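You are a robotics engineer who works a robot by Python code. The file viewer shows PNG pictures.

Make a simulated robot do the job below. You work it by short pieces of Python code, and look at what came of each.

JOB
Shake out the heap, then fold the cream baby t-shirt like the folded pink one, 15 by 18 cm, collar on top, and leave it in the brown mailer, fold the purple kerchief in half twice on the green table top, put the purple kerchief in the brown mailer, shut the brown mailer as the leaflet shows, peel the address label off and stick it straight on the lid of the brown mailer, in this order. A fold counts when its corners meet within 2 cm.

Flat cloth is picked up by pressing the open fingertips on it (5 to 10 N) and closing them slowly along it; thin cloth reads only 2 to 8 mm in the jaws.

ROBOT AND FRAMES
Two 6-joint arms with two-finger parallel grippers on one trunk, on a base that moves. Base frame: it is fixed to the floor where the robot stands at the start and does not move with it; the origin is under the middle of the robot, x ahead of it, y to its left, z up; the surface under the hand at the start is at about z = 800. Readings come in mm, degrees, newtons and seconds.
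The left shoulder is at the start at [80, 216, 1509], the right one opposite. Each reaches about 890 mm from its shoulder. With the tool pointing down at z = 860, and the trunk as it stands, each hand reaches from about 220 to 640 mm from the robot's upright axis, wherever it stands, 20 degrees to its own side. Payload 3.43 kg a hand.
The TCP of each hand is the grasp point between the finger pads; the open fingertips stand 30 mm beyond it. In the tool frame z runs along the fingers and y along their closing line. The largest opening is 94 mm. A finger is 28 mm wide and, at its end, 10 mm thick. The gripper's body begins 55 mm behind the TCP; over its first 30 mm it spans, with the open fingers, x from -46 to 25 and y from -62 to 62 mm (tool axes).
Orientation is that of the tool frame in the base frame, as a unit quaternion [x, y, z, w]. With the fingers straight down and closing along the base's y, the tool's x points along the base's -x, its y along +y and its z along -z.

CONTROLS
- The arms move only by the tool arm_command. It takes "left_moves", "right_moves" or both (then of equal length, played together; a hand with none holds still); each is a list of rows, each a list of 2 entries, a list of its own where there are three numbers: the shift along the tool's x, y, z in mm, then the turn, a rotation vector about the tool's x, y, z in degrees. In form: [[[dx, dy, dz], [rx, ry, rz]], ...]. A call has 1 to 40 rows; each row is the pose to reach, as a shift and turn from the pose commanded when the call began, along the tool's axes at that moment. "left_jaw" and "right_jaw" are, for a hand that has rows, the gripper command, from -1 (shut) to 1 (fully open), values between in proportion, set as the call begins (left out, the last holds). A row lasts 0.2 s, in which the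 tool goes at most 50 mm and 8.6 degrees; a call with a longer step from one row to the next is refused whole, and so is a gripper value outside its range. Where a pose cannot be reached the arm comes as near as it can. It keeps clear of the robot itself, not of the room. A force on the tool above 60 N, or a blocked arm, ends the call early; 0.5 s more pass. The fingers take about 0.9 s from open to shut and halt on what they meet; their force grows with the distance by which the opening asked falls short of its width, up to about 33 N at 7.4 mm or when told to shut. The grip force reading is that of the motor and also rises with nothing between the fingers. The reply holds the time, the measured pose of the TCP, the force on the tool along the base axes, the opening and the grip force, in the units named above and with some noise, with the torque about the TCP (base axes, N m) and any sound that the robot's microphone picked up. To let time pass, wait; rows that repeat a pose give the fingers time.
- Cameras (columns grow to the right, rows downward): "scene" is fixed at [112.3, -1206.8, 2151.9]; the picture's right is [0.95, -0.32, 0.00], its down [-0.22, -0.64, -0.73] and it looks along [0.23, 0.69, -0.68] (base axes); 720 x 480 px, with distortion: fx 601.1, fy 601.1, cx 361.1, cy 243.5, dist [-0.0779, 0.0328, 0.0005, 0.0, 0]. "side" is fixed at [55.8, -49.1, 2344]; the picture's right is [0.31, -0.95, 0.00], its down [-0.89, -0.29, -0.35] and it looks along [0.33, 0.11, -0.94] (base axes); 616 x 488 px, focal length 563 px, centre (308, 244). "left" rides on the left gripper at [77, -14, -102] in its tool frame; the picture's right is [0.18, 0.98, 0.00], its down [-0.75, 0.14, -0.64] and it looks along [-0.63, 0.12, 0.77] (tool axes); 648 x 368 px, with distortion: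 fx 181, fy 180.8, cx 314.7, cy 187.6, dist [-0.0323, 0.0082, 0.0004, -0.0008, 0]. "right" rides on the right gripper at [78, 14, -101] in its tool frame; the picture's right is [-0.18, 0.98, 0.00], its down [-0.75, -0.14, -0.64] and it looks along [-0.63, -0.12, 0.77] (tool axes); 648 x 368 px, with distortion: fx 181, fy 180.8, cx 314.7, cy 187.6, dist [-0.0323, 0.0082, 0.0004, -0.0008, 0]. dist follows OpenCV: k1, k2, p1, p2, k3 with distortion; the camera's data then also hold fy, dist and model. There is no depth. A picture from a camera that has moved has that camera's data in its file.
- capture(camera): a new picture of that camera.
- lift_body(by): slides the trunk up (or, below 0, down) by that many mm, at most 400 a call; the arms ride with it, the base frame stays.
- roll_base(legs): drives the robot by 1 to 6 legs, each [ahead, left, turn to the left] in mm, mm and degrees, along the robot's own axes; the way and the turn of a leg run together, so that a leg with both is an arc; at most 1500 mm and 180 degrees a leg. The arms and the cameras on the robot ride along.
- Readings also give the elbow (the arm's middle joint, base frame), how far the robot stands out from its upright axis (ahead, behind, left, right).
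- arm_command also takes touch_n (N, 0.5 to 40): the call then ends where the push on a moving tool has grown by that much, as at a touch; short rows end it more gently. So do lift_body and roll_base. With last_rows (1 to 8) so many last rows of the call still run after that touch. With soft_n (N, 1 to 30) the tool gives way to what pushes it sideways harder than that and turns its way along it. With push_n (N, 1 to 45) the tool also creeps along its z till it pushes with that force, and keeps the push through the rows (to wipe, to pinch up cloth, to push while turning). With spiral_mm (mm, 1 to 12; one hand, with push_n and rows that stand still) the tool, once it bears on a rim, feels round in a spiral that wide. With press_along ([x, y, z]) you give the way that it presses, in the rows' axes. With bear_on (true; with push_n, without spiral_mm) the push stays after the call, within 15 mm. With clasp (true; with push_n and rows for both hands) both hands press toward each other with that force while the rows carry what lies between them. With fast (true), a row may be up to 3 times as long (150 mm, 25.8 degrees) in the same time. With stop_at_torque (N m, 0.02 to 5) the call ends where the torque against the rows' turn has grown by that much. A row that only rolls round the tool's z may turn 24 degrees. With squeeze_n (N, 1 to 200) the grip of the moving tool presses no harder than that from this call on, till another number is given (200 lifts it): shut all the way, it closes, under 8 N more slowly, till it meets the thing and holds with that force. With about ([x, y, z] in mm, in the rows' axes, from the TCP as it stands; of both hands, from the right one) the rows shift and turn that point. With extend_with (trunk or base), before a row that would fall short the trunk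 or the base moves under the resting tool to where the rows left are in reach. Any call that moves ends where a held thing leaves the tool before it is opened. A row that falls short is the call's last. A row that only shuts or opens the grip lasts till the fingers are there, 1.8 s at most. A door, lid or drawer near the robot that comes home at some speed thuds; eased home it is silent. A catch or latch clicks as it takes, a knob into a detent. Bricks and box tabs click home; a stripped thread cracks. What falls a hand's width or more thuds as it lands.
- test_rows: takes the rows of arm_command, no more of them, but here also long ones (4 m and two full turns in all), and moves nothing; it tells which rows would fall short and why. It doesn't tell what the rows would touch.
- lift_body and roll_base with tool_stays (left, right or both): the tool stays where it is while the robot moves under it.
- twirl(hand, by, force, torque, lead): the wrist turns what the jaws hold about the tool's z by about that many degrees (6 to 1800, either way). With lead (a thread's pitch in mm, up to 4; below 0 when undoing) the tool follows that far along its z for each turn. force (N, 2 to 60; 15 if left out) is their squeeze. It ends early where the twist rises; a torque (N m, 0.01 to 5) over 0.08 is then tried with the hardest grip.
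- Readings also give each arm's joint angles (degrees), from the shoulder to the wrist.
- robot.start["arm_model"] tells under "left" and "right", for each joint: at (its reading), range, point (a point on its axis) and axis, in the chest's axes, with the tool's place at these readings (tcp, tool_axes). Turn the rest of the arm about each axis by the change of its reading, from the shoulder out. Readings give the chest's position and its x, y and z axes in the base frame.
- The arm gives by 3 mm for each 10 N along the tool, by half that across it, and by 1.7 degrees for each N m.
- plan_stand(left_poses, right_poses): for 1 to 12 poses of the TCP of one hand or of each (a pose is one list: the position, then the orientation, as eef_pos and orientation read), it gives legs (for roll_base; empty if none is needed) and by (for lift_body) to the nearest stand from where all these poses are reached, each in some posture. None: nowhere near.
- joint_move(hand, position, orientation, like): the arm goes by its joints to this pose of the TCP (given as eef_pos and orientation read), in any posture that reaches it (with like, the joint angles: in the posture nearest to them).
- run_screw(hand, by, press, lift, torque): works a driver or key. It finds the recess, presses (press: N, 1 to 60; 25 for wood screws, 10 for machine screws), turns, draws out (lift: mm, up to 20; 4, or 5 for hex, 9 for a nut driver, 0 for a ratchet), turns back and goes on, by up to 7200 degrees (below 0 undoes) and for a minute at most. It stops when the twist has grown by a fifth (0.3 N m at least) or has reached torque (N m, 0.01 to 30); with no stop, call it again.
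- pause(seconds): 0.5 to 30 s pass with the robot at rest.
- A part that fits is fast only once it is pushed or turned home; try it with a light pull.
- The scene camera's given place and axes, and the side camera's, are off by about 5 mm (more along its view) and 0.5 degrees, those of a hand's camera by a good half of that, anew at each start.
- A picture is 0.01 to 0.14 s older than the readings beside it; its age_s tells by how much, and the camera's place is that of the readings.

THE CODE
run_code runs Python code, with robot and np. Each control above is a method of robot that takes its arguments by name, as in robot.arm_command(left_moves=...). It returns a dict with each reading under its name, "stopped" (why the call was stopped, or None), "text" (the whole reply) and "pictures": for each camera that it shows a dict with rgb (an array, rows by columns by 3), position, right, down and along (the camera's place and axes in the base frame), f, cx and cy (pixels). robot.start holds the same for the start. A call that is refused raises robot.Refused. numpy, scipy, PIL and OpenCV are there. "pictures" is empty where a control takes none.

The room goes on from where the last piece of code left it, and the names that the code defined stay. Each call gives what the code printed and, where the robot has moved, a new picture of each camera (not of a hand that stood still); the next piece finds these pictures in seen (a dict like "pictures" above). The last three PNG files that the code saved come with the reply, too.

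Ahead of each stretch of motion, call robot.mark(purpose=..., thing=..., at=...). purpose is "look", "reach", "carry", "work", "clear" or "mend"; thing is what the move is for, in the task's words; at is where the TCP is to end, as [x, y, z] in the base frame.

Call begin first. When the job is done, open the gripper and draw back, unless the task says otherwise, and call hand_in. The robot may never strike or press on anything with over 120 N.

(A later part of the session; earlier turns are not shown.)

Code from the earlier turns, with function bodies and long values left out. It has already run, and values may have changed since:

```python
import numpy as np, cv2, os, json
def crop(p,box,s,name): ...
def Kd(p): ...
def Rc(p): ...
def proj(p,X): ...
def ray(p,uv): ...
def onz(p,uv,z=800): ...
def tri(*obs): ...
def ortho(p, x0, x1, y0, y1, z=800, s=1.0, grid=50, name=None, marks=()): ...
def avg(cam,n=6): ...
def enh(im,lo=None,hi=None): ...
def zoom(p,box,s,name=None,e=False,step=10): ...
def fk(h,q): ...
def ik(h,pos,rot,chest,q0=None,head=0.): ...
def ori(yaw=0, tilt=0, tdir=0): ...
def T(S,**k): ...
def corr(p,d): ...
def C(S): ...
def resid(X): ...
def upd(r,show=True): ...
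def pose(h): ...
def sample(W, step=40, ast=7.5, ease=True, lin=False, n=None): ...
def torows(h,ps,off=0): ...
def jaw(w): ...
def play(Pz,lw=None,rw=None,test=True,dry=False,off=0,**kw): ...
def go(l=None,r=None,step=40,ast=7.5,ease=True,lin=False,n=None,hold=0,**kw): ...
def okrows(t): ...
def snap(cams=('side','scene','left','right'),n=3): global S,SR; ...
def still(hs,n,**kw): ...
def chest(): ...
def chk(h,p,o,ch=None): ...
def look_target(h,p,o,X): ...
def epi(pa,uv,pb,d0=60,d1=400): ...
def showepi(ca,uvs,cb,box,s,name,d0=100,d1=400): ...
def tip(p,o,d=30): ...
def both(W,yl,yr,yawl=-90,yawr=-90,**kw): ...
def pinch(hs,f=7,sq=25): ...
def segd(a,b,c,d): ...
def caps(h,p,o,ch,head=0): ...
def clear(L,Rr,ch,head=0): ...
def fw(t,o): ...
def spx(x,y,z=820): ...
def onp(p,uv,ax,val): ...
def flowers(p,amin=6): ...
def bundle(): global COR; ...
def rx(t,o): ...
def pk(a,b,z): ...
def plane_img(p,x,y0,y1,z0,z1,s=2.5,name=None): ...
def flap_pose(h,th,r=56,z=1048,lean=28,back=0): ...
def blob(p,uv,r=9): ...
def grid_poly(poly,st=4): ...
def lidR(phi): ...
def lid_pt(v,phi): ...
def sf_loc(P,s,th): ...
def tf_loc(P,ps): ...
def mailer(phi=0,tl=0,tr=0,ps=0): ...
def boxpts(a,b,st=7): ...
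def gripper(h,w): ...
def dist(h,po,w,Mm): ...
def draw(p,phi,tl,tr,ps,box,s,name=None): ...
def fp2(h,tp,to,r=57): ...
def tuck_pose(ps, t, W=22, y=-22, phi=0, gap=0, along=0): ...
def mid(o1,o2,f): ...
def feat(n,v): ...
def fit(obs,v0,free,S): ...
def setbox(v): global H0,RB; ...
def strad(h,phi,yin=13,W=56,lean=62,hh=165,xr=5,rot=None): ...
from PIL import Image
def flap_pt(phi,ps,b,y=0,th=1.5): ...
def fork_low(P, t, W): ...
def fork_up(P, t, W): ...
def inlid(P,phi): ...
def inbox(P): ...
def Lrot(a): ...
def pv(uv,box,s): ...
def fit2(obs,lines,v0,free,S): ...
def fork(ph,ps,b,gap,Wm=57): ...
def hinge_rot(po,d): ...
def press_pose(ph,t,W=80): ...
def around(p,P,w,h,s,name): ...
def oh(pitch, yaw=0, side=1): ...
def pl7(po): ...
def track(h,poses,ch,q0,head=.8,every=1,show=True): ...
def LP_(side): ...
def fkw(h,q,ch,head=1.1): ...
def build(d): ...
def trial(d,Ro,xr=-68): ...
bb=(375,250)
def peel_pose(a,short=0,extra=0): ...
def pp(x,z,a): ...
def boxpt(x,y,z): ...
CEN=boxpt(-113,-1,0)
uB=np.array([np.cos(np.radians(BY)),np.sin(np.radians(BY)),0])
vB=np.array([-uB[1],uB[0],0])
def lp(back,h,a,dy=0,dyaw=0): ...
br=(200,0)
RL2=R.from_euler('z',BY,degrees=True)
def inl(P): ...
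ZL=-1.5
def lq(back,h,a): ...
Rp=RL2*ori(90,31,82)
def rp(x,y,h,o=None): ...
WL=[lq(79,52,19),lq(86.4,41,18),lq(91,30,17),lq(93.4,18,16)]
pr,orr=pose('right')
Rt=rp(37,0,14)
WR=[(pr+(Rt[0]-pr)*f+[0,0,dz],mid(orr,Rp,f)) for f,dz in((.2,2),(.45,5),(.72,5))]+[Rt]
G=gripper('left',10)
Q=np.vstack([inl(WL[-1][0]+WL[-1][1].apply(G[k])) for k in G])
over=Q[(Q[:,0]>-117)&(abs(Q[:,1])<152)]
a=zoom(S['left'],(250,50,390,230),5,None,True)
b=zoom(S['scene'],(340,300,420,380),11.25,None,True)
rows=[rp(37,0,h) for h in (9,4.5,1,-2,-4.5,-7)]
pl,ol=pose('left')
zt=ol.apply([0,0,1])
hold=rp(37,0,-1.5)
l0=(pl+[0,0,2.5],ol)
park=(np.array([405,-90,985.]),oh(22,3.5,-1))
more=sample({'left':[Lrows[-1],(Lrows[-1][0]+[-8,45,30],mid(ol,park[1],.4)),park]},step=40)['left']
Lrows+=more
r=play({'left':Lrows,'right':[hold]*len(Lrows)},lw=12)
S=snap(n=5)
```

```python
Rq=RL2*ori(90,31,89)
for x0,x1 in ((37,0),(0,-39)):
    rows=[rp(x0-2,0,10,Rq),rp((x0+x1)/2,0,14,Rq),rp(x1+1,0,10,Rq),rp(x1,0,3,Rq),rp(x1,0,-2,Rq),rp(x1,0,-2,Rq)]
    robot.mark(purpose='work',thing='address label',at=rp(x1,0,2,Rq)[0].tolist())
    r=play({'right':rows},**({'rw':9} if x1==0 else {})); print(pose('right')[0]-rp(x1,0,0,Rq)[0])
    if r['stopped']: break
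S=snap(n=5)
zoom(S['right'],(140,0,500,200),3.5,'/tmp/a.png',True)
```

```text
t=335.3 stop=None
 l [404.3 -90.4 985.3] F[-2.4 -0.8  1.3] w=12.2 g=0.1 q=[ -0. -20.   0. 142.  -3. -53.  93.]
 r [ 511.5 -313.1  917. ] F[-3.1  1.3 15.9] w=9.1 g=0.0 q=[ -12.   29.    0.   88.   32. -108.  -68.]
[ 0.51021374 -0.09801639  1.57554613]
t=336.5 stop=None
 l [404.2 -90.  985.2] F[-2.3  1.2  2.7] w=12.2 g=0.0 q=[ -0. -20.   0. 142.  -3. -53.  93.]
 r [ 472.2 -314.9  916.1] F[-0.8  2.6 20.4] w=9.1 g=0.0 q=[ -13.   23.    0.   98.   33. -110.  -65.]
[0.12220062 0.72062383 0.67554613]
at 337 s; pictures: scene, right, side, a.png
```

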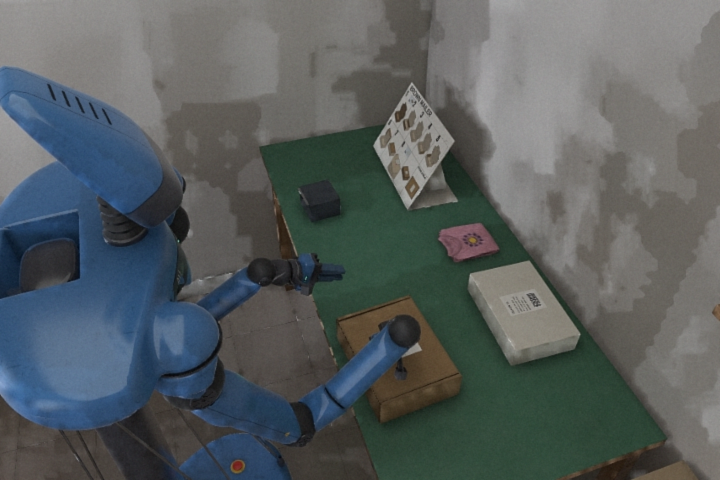

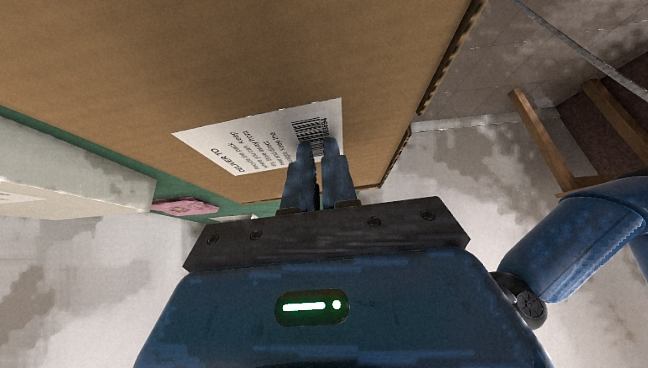

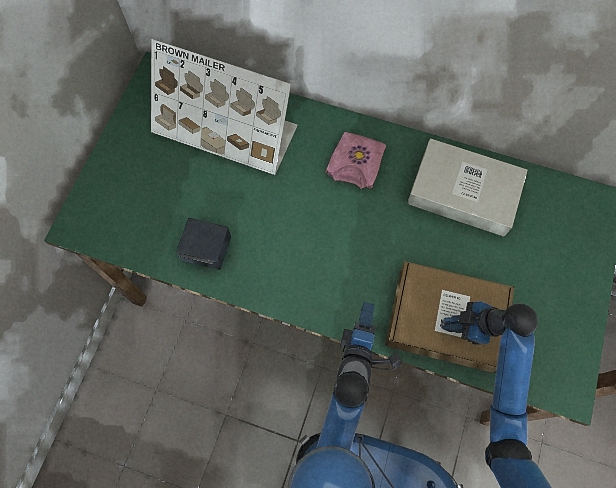

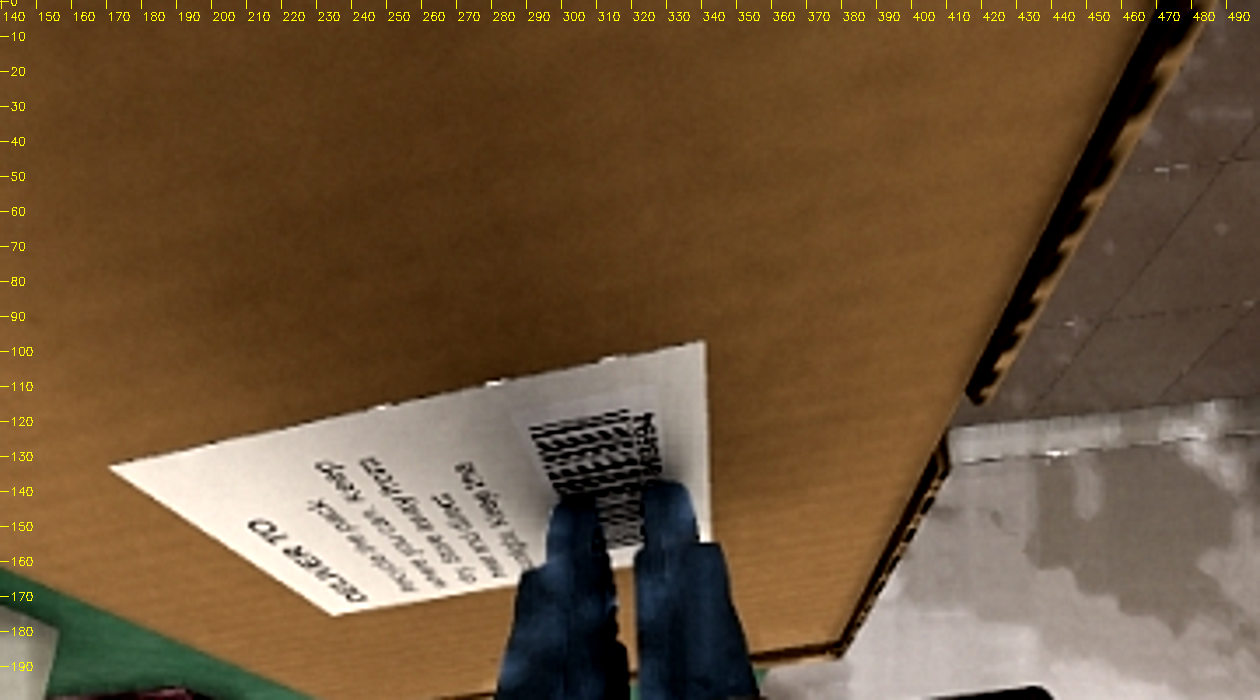

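```python
rows=[rp(-39,-1,10,Rq),rp(-39,-10,28,Rq)]
robot.mark(purpose='clear',thing='address label',at=rows[-1][0].tolist())
r=play({'right':rows})
S=snap(n=8)
zoom(S['right'],(170,80,370,190),6,'/tmp/a.png',True)
zoom(S['side'],(375,250,525,385),7,'/tmp/b.png',True)
```

```text
t=337.4 stop=None
 l [406.  -90.5 984.9] F[-3.7 -1.1  1.7] w=12.2 g=0.1 q=[ -0. -20.   0. 142.  -3. -53.  93.]
 r [ 472.7 -326.3  934. ] F[-1.6  1.4 -0.4] w=9.1 g=0.1 q=[ -12.   24.    0.  100.   34. -114.  -64.]
at 337 s; pictures: scene, right, side, a.png, b.png
```

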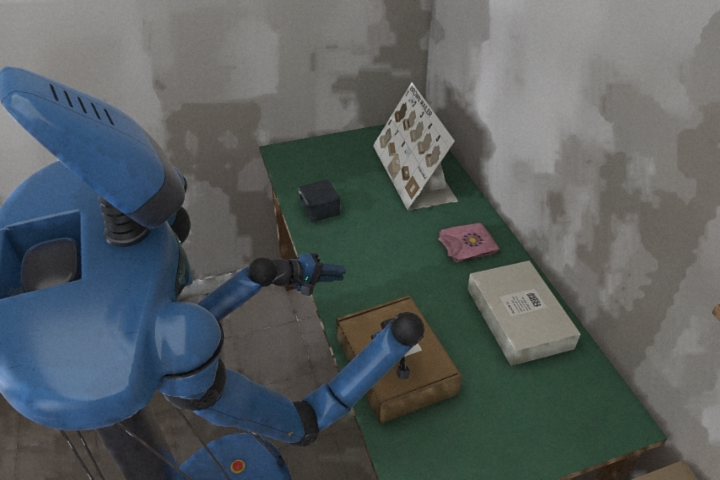

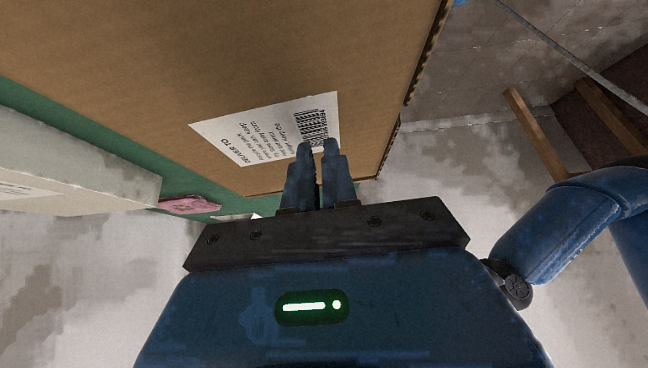

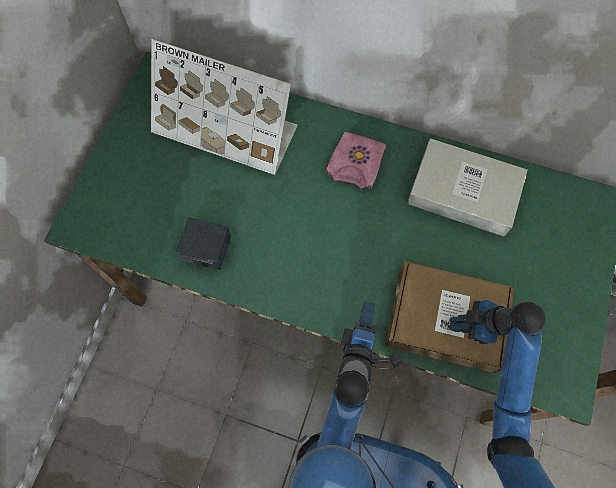

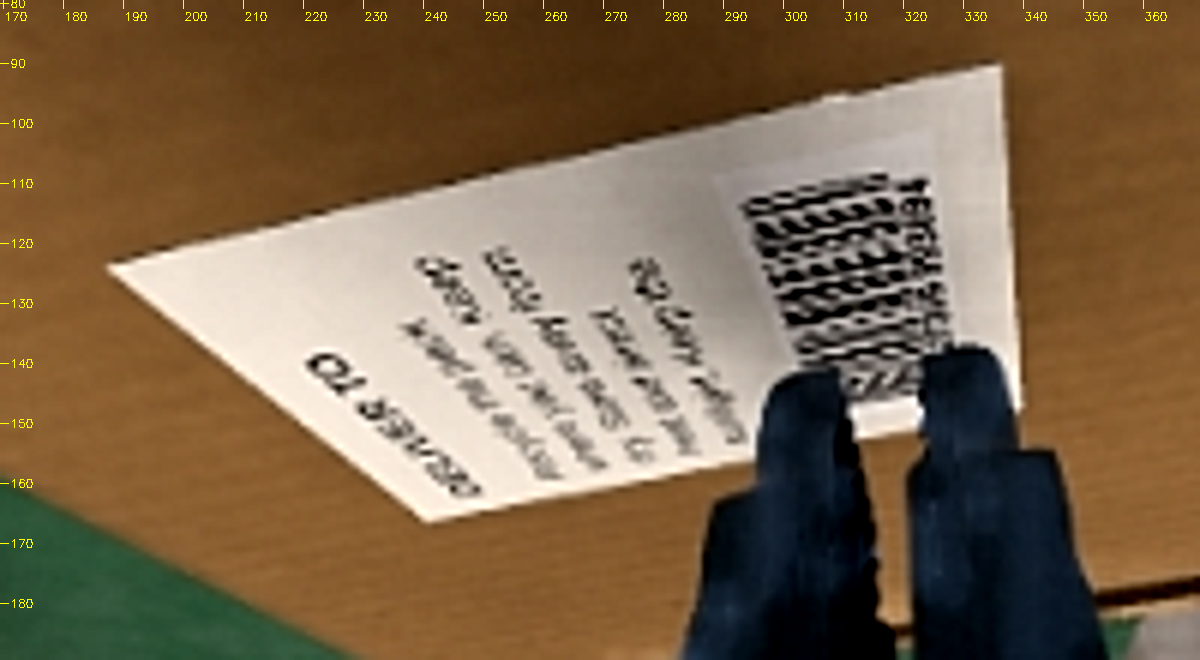

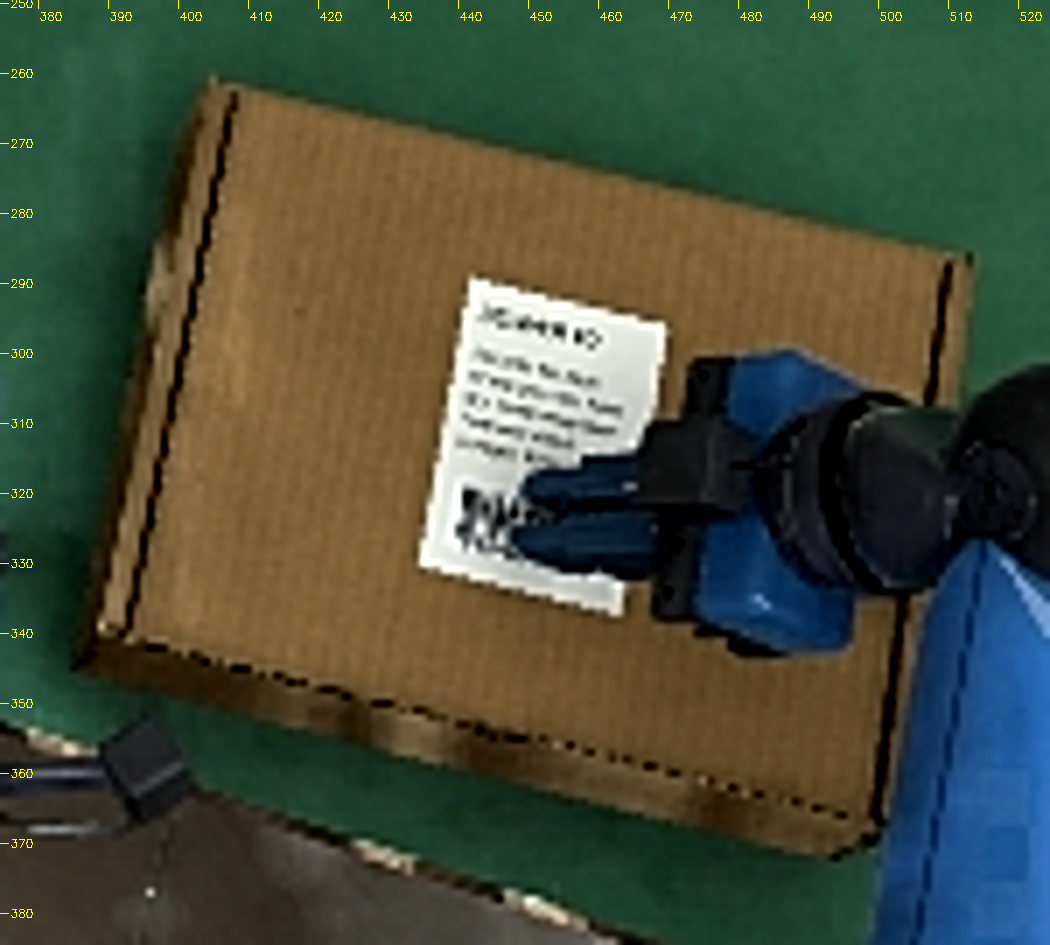

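```python
pr,orr=pose('right'); pl,ol=pose('left')
oe=RL2*ori(90,52,35)
WR=[(pr+[-2,-60,28],mid(orr,oe,.4)),(np.array([440,-560,1000.]),oe)]
WL=[(pl+[0,12,2],ol),(pl+[0,40,6],ol)]
robot.mark(purpose='clear',thing='brown mailer',at=WR[-1][0].tolist())
r=go(l=WL,r=WR,lw=94,rw=94)
S=snap(n=8)
zoom(S['side'],(375,250,525,385),7,'/tmp/b.png',True)
zoom(S['scene'],(300,260,480,440),5,'/tmp/c.png',True)
s0=robot.start['pictures']['side']['rgb']
Image.fromarray(np.hstack([s0,S['side']['rgb']]).astype('uint8')).save('/tmp/a.png')
L4=[inl(onz(S['side'],pv(u_,bb,7),883.5)).round(1) for u_ in((470,276),(667,324),(622,617),(417,566))]; print(L4)
print('label angle',np.degrees(np.arctan2((L4[0][1]+L4[1][1]-L4[2][1]-L4[3][1]),(L4[0][0]+L4[1][0]-L4[2][0]-L4[3][0]))).round(1),'centre',np.mean(L4,0).round(1))
print([inl(onz(S['side'],pv(u_,bb,7),883.5)).round(1) for u_ in((235,86),(949,257),(876,823),(127,636))])
```

```text
t=339.9 stop=None
 l [405.6 -49.6 991. ] F[-1.3 -0.8  3.3] w=94.1 g=0.2 q=[ 11. -19.   0. 142.  10. -56.  81.]
 r [ 441.6 -559.5 1000. ] F[-3.3  0.8 -0.5] w=94.1 g=0.0 q=[  25.    5.    0.  131.   45. -102.  -93.]
[array([55.3, 38.6, -0.5]), array([ 55. , -37.6,  -0.5]), array([-61.1, -37.9,  -0.5]), array([-60.8,  39.4,  -0.5])]
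label angle -0.1 centre [-2.9  0.6 -0.5]
[array([108.9, 140.3,  -0.5]), array([ 108.1, -138.9,   -0.5]), array([-113.4, -139.4,   -0.5]), array([-113.2,  139.4,   -0.5])]
at 340 s; pictures: scene, right, left, side, b.png, c.png, a.png
```

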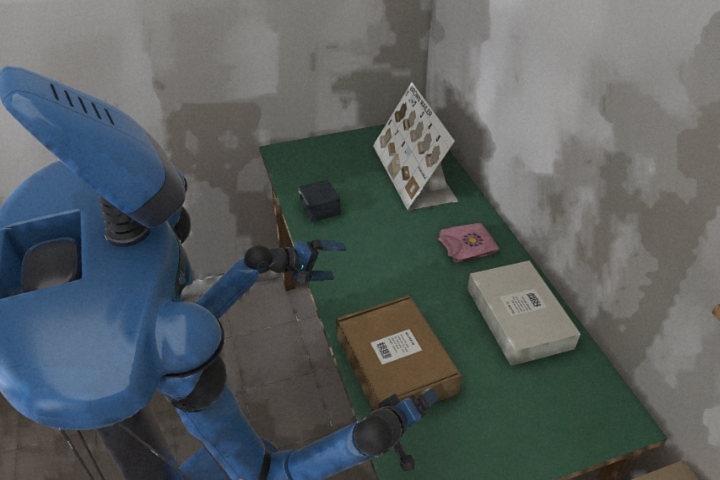

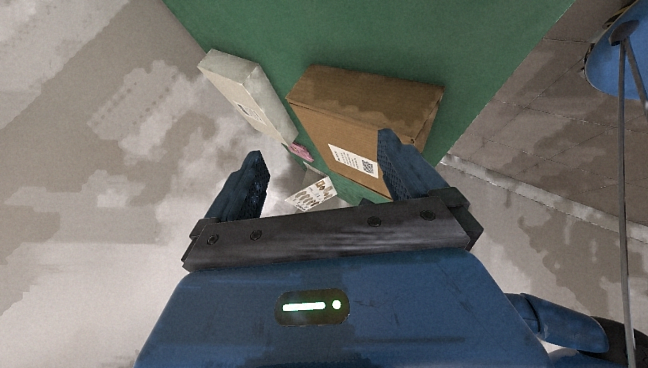

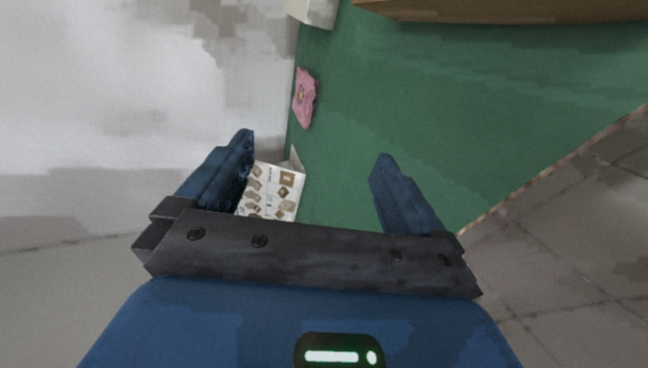

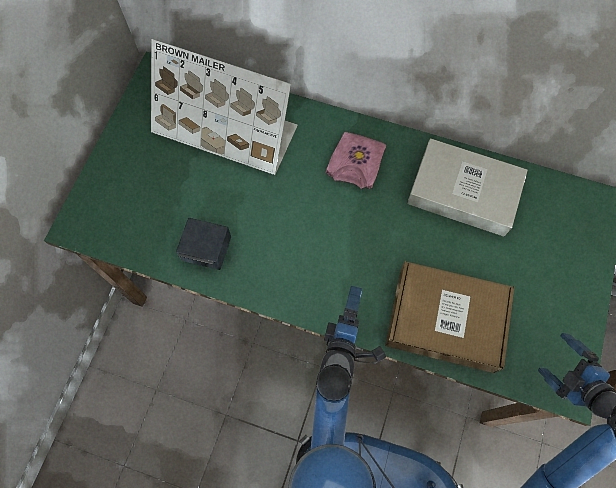

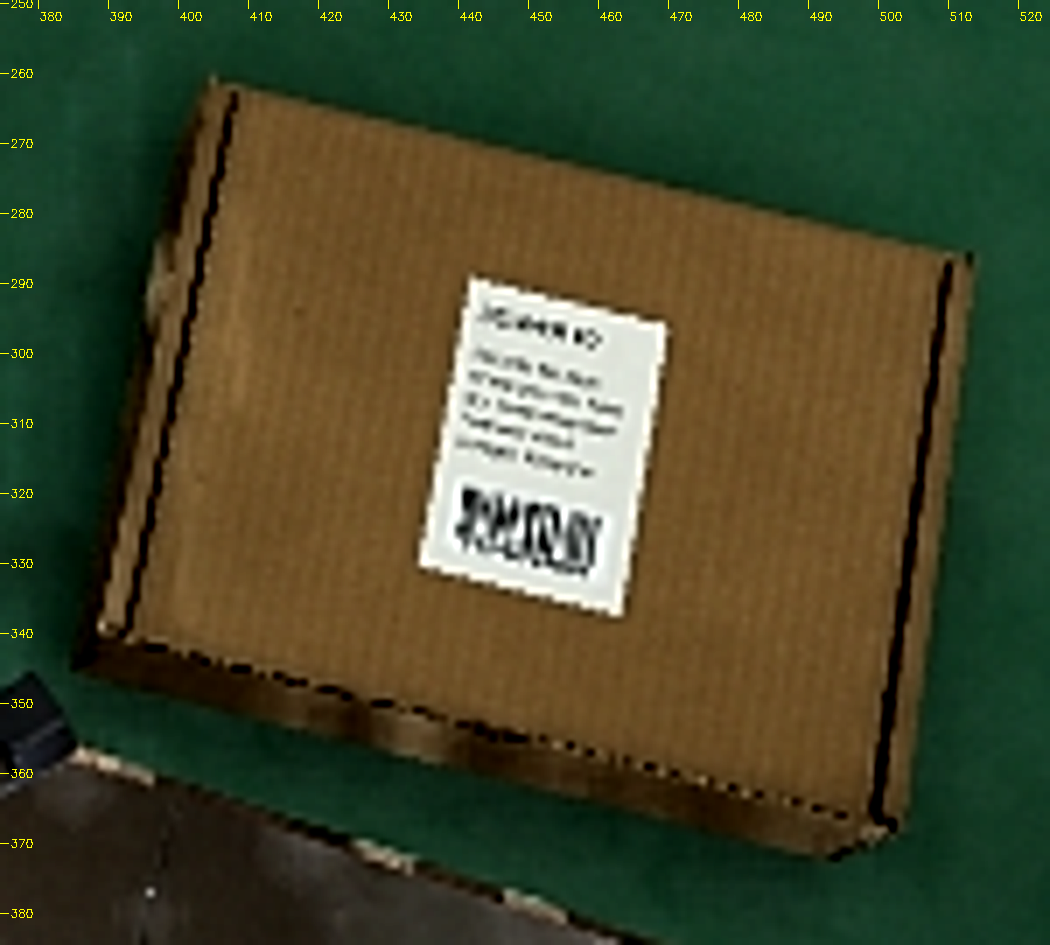

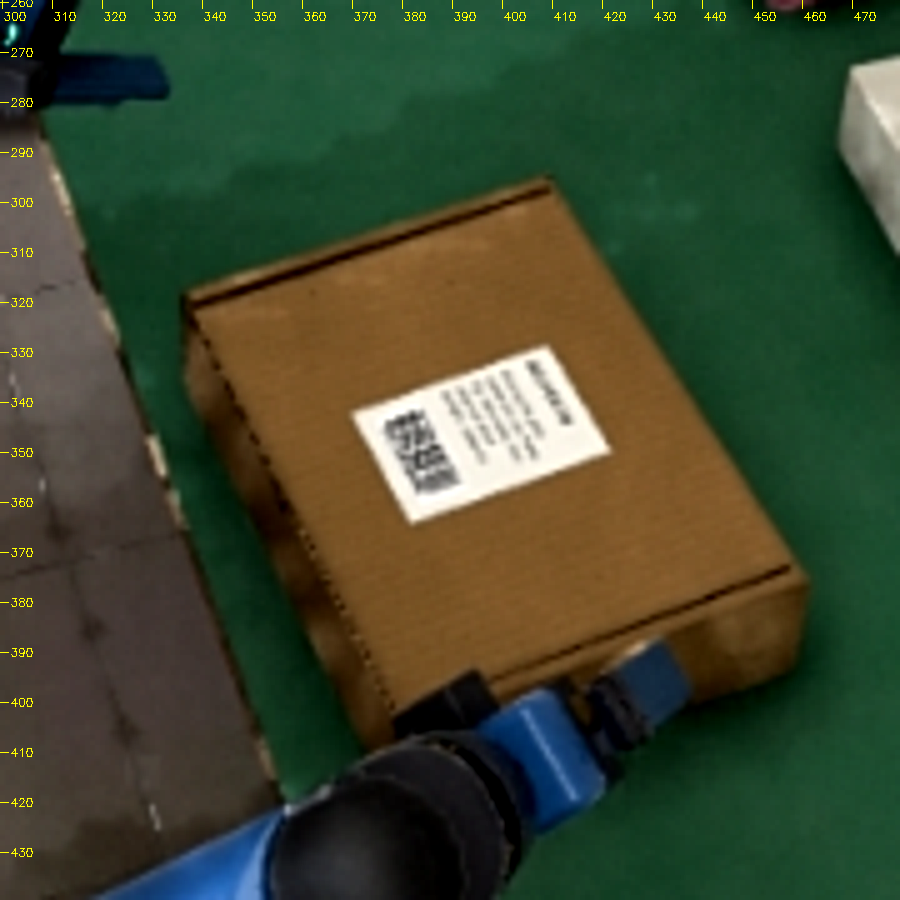

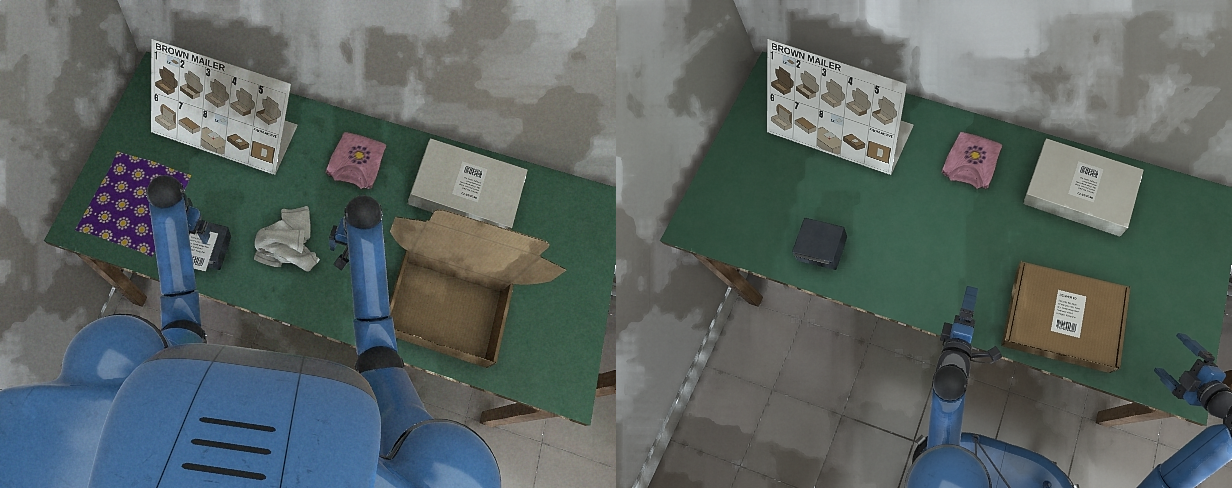

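Request:
hand_in()

```text
Handed in.
```

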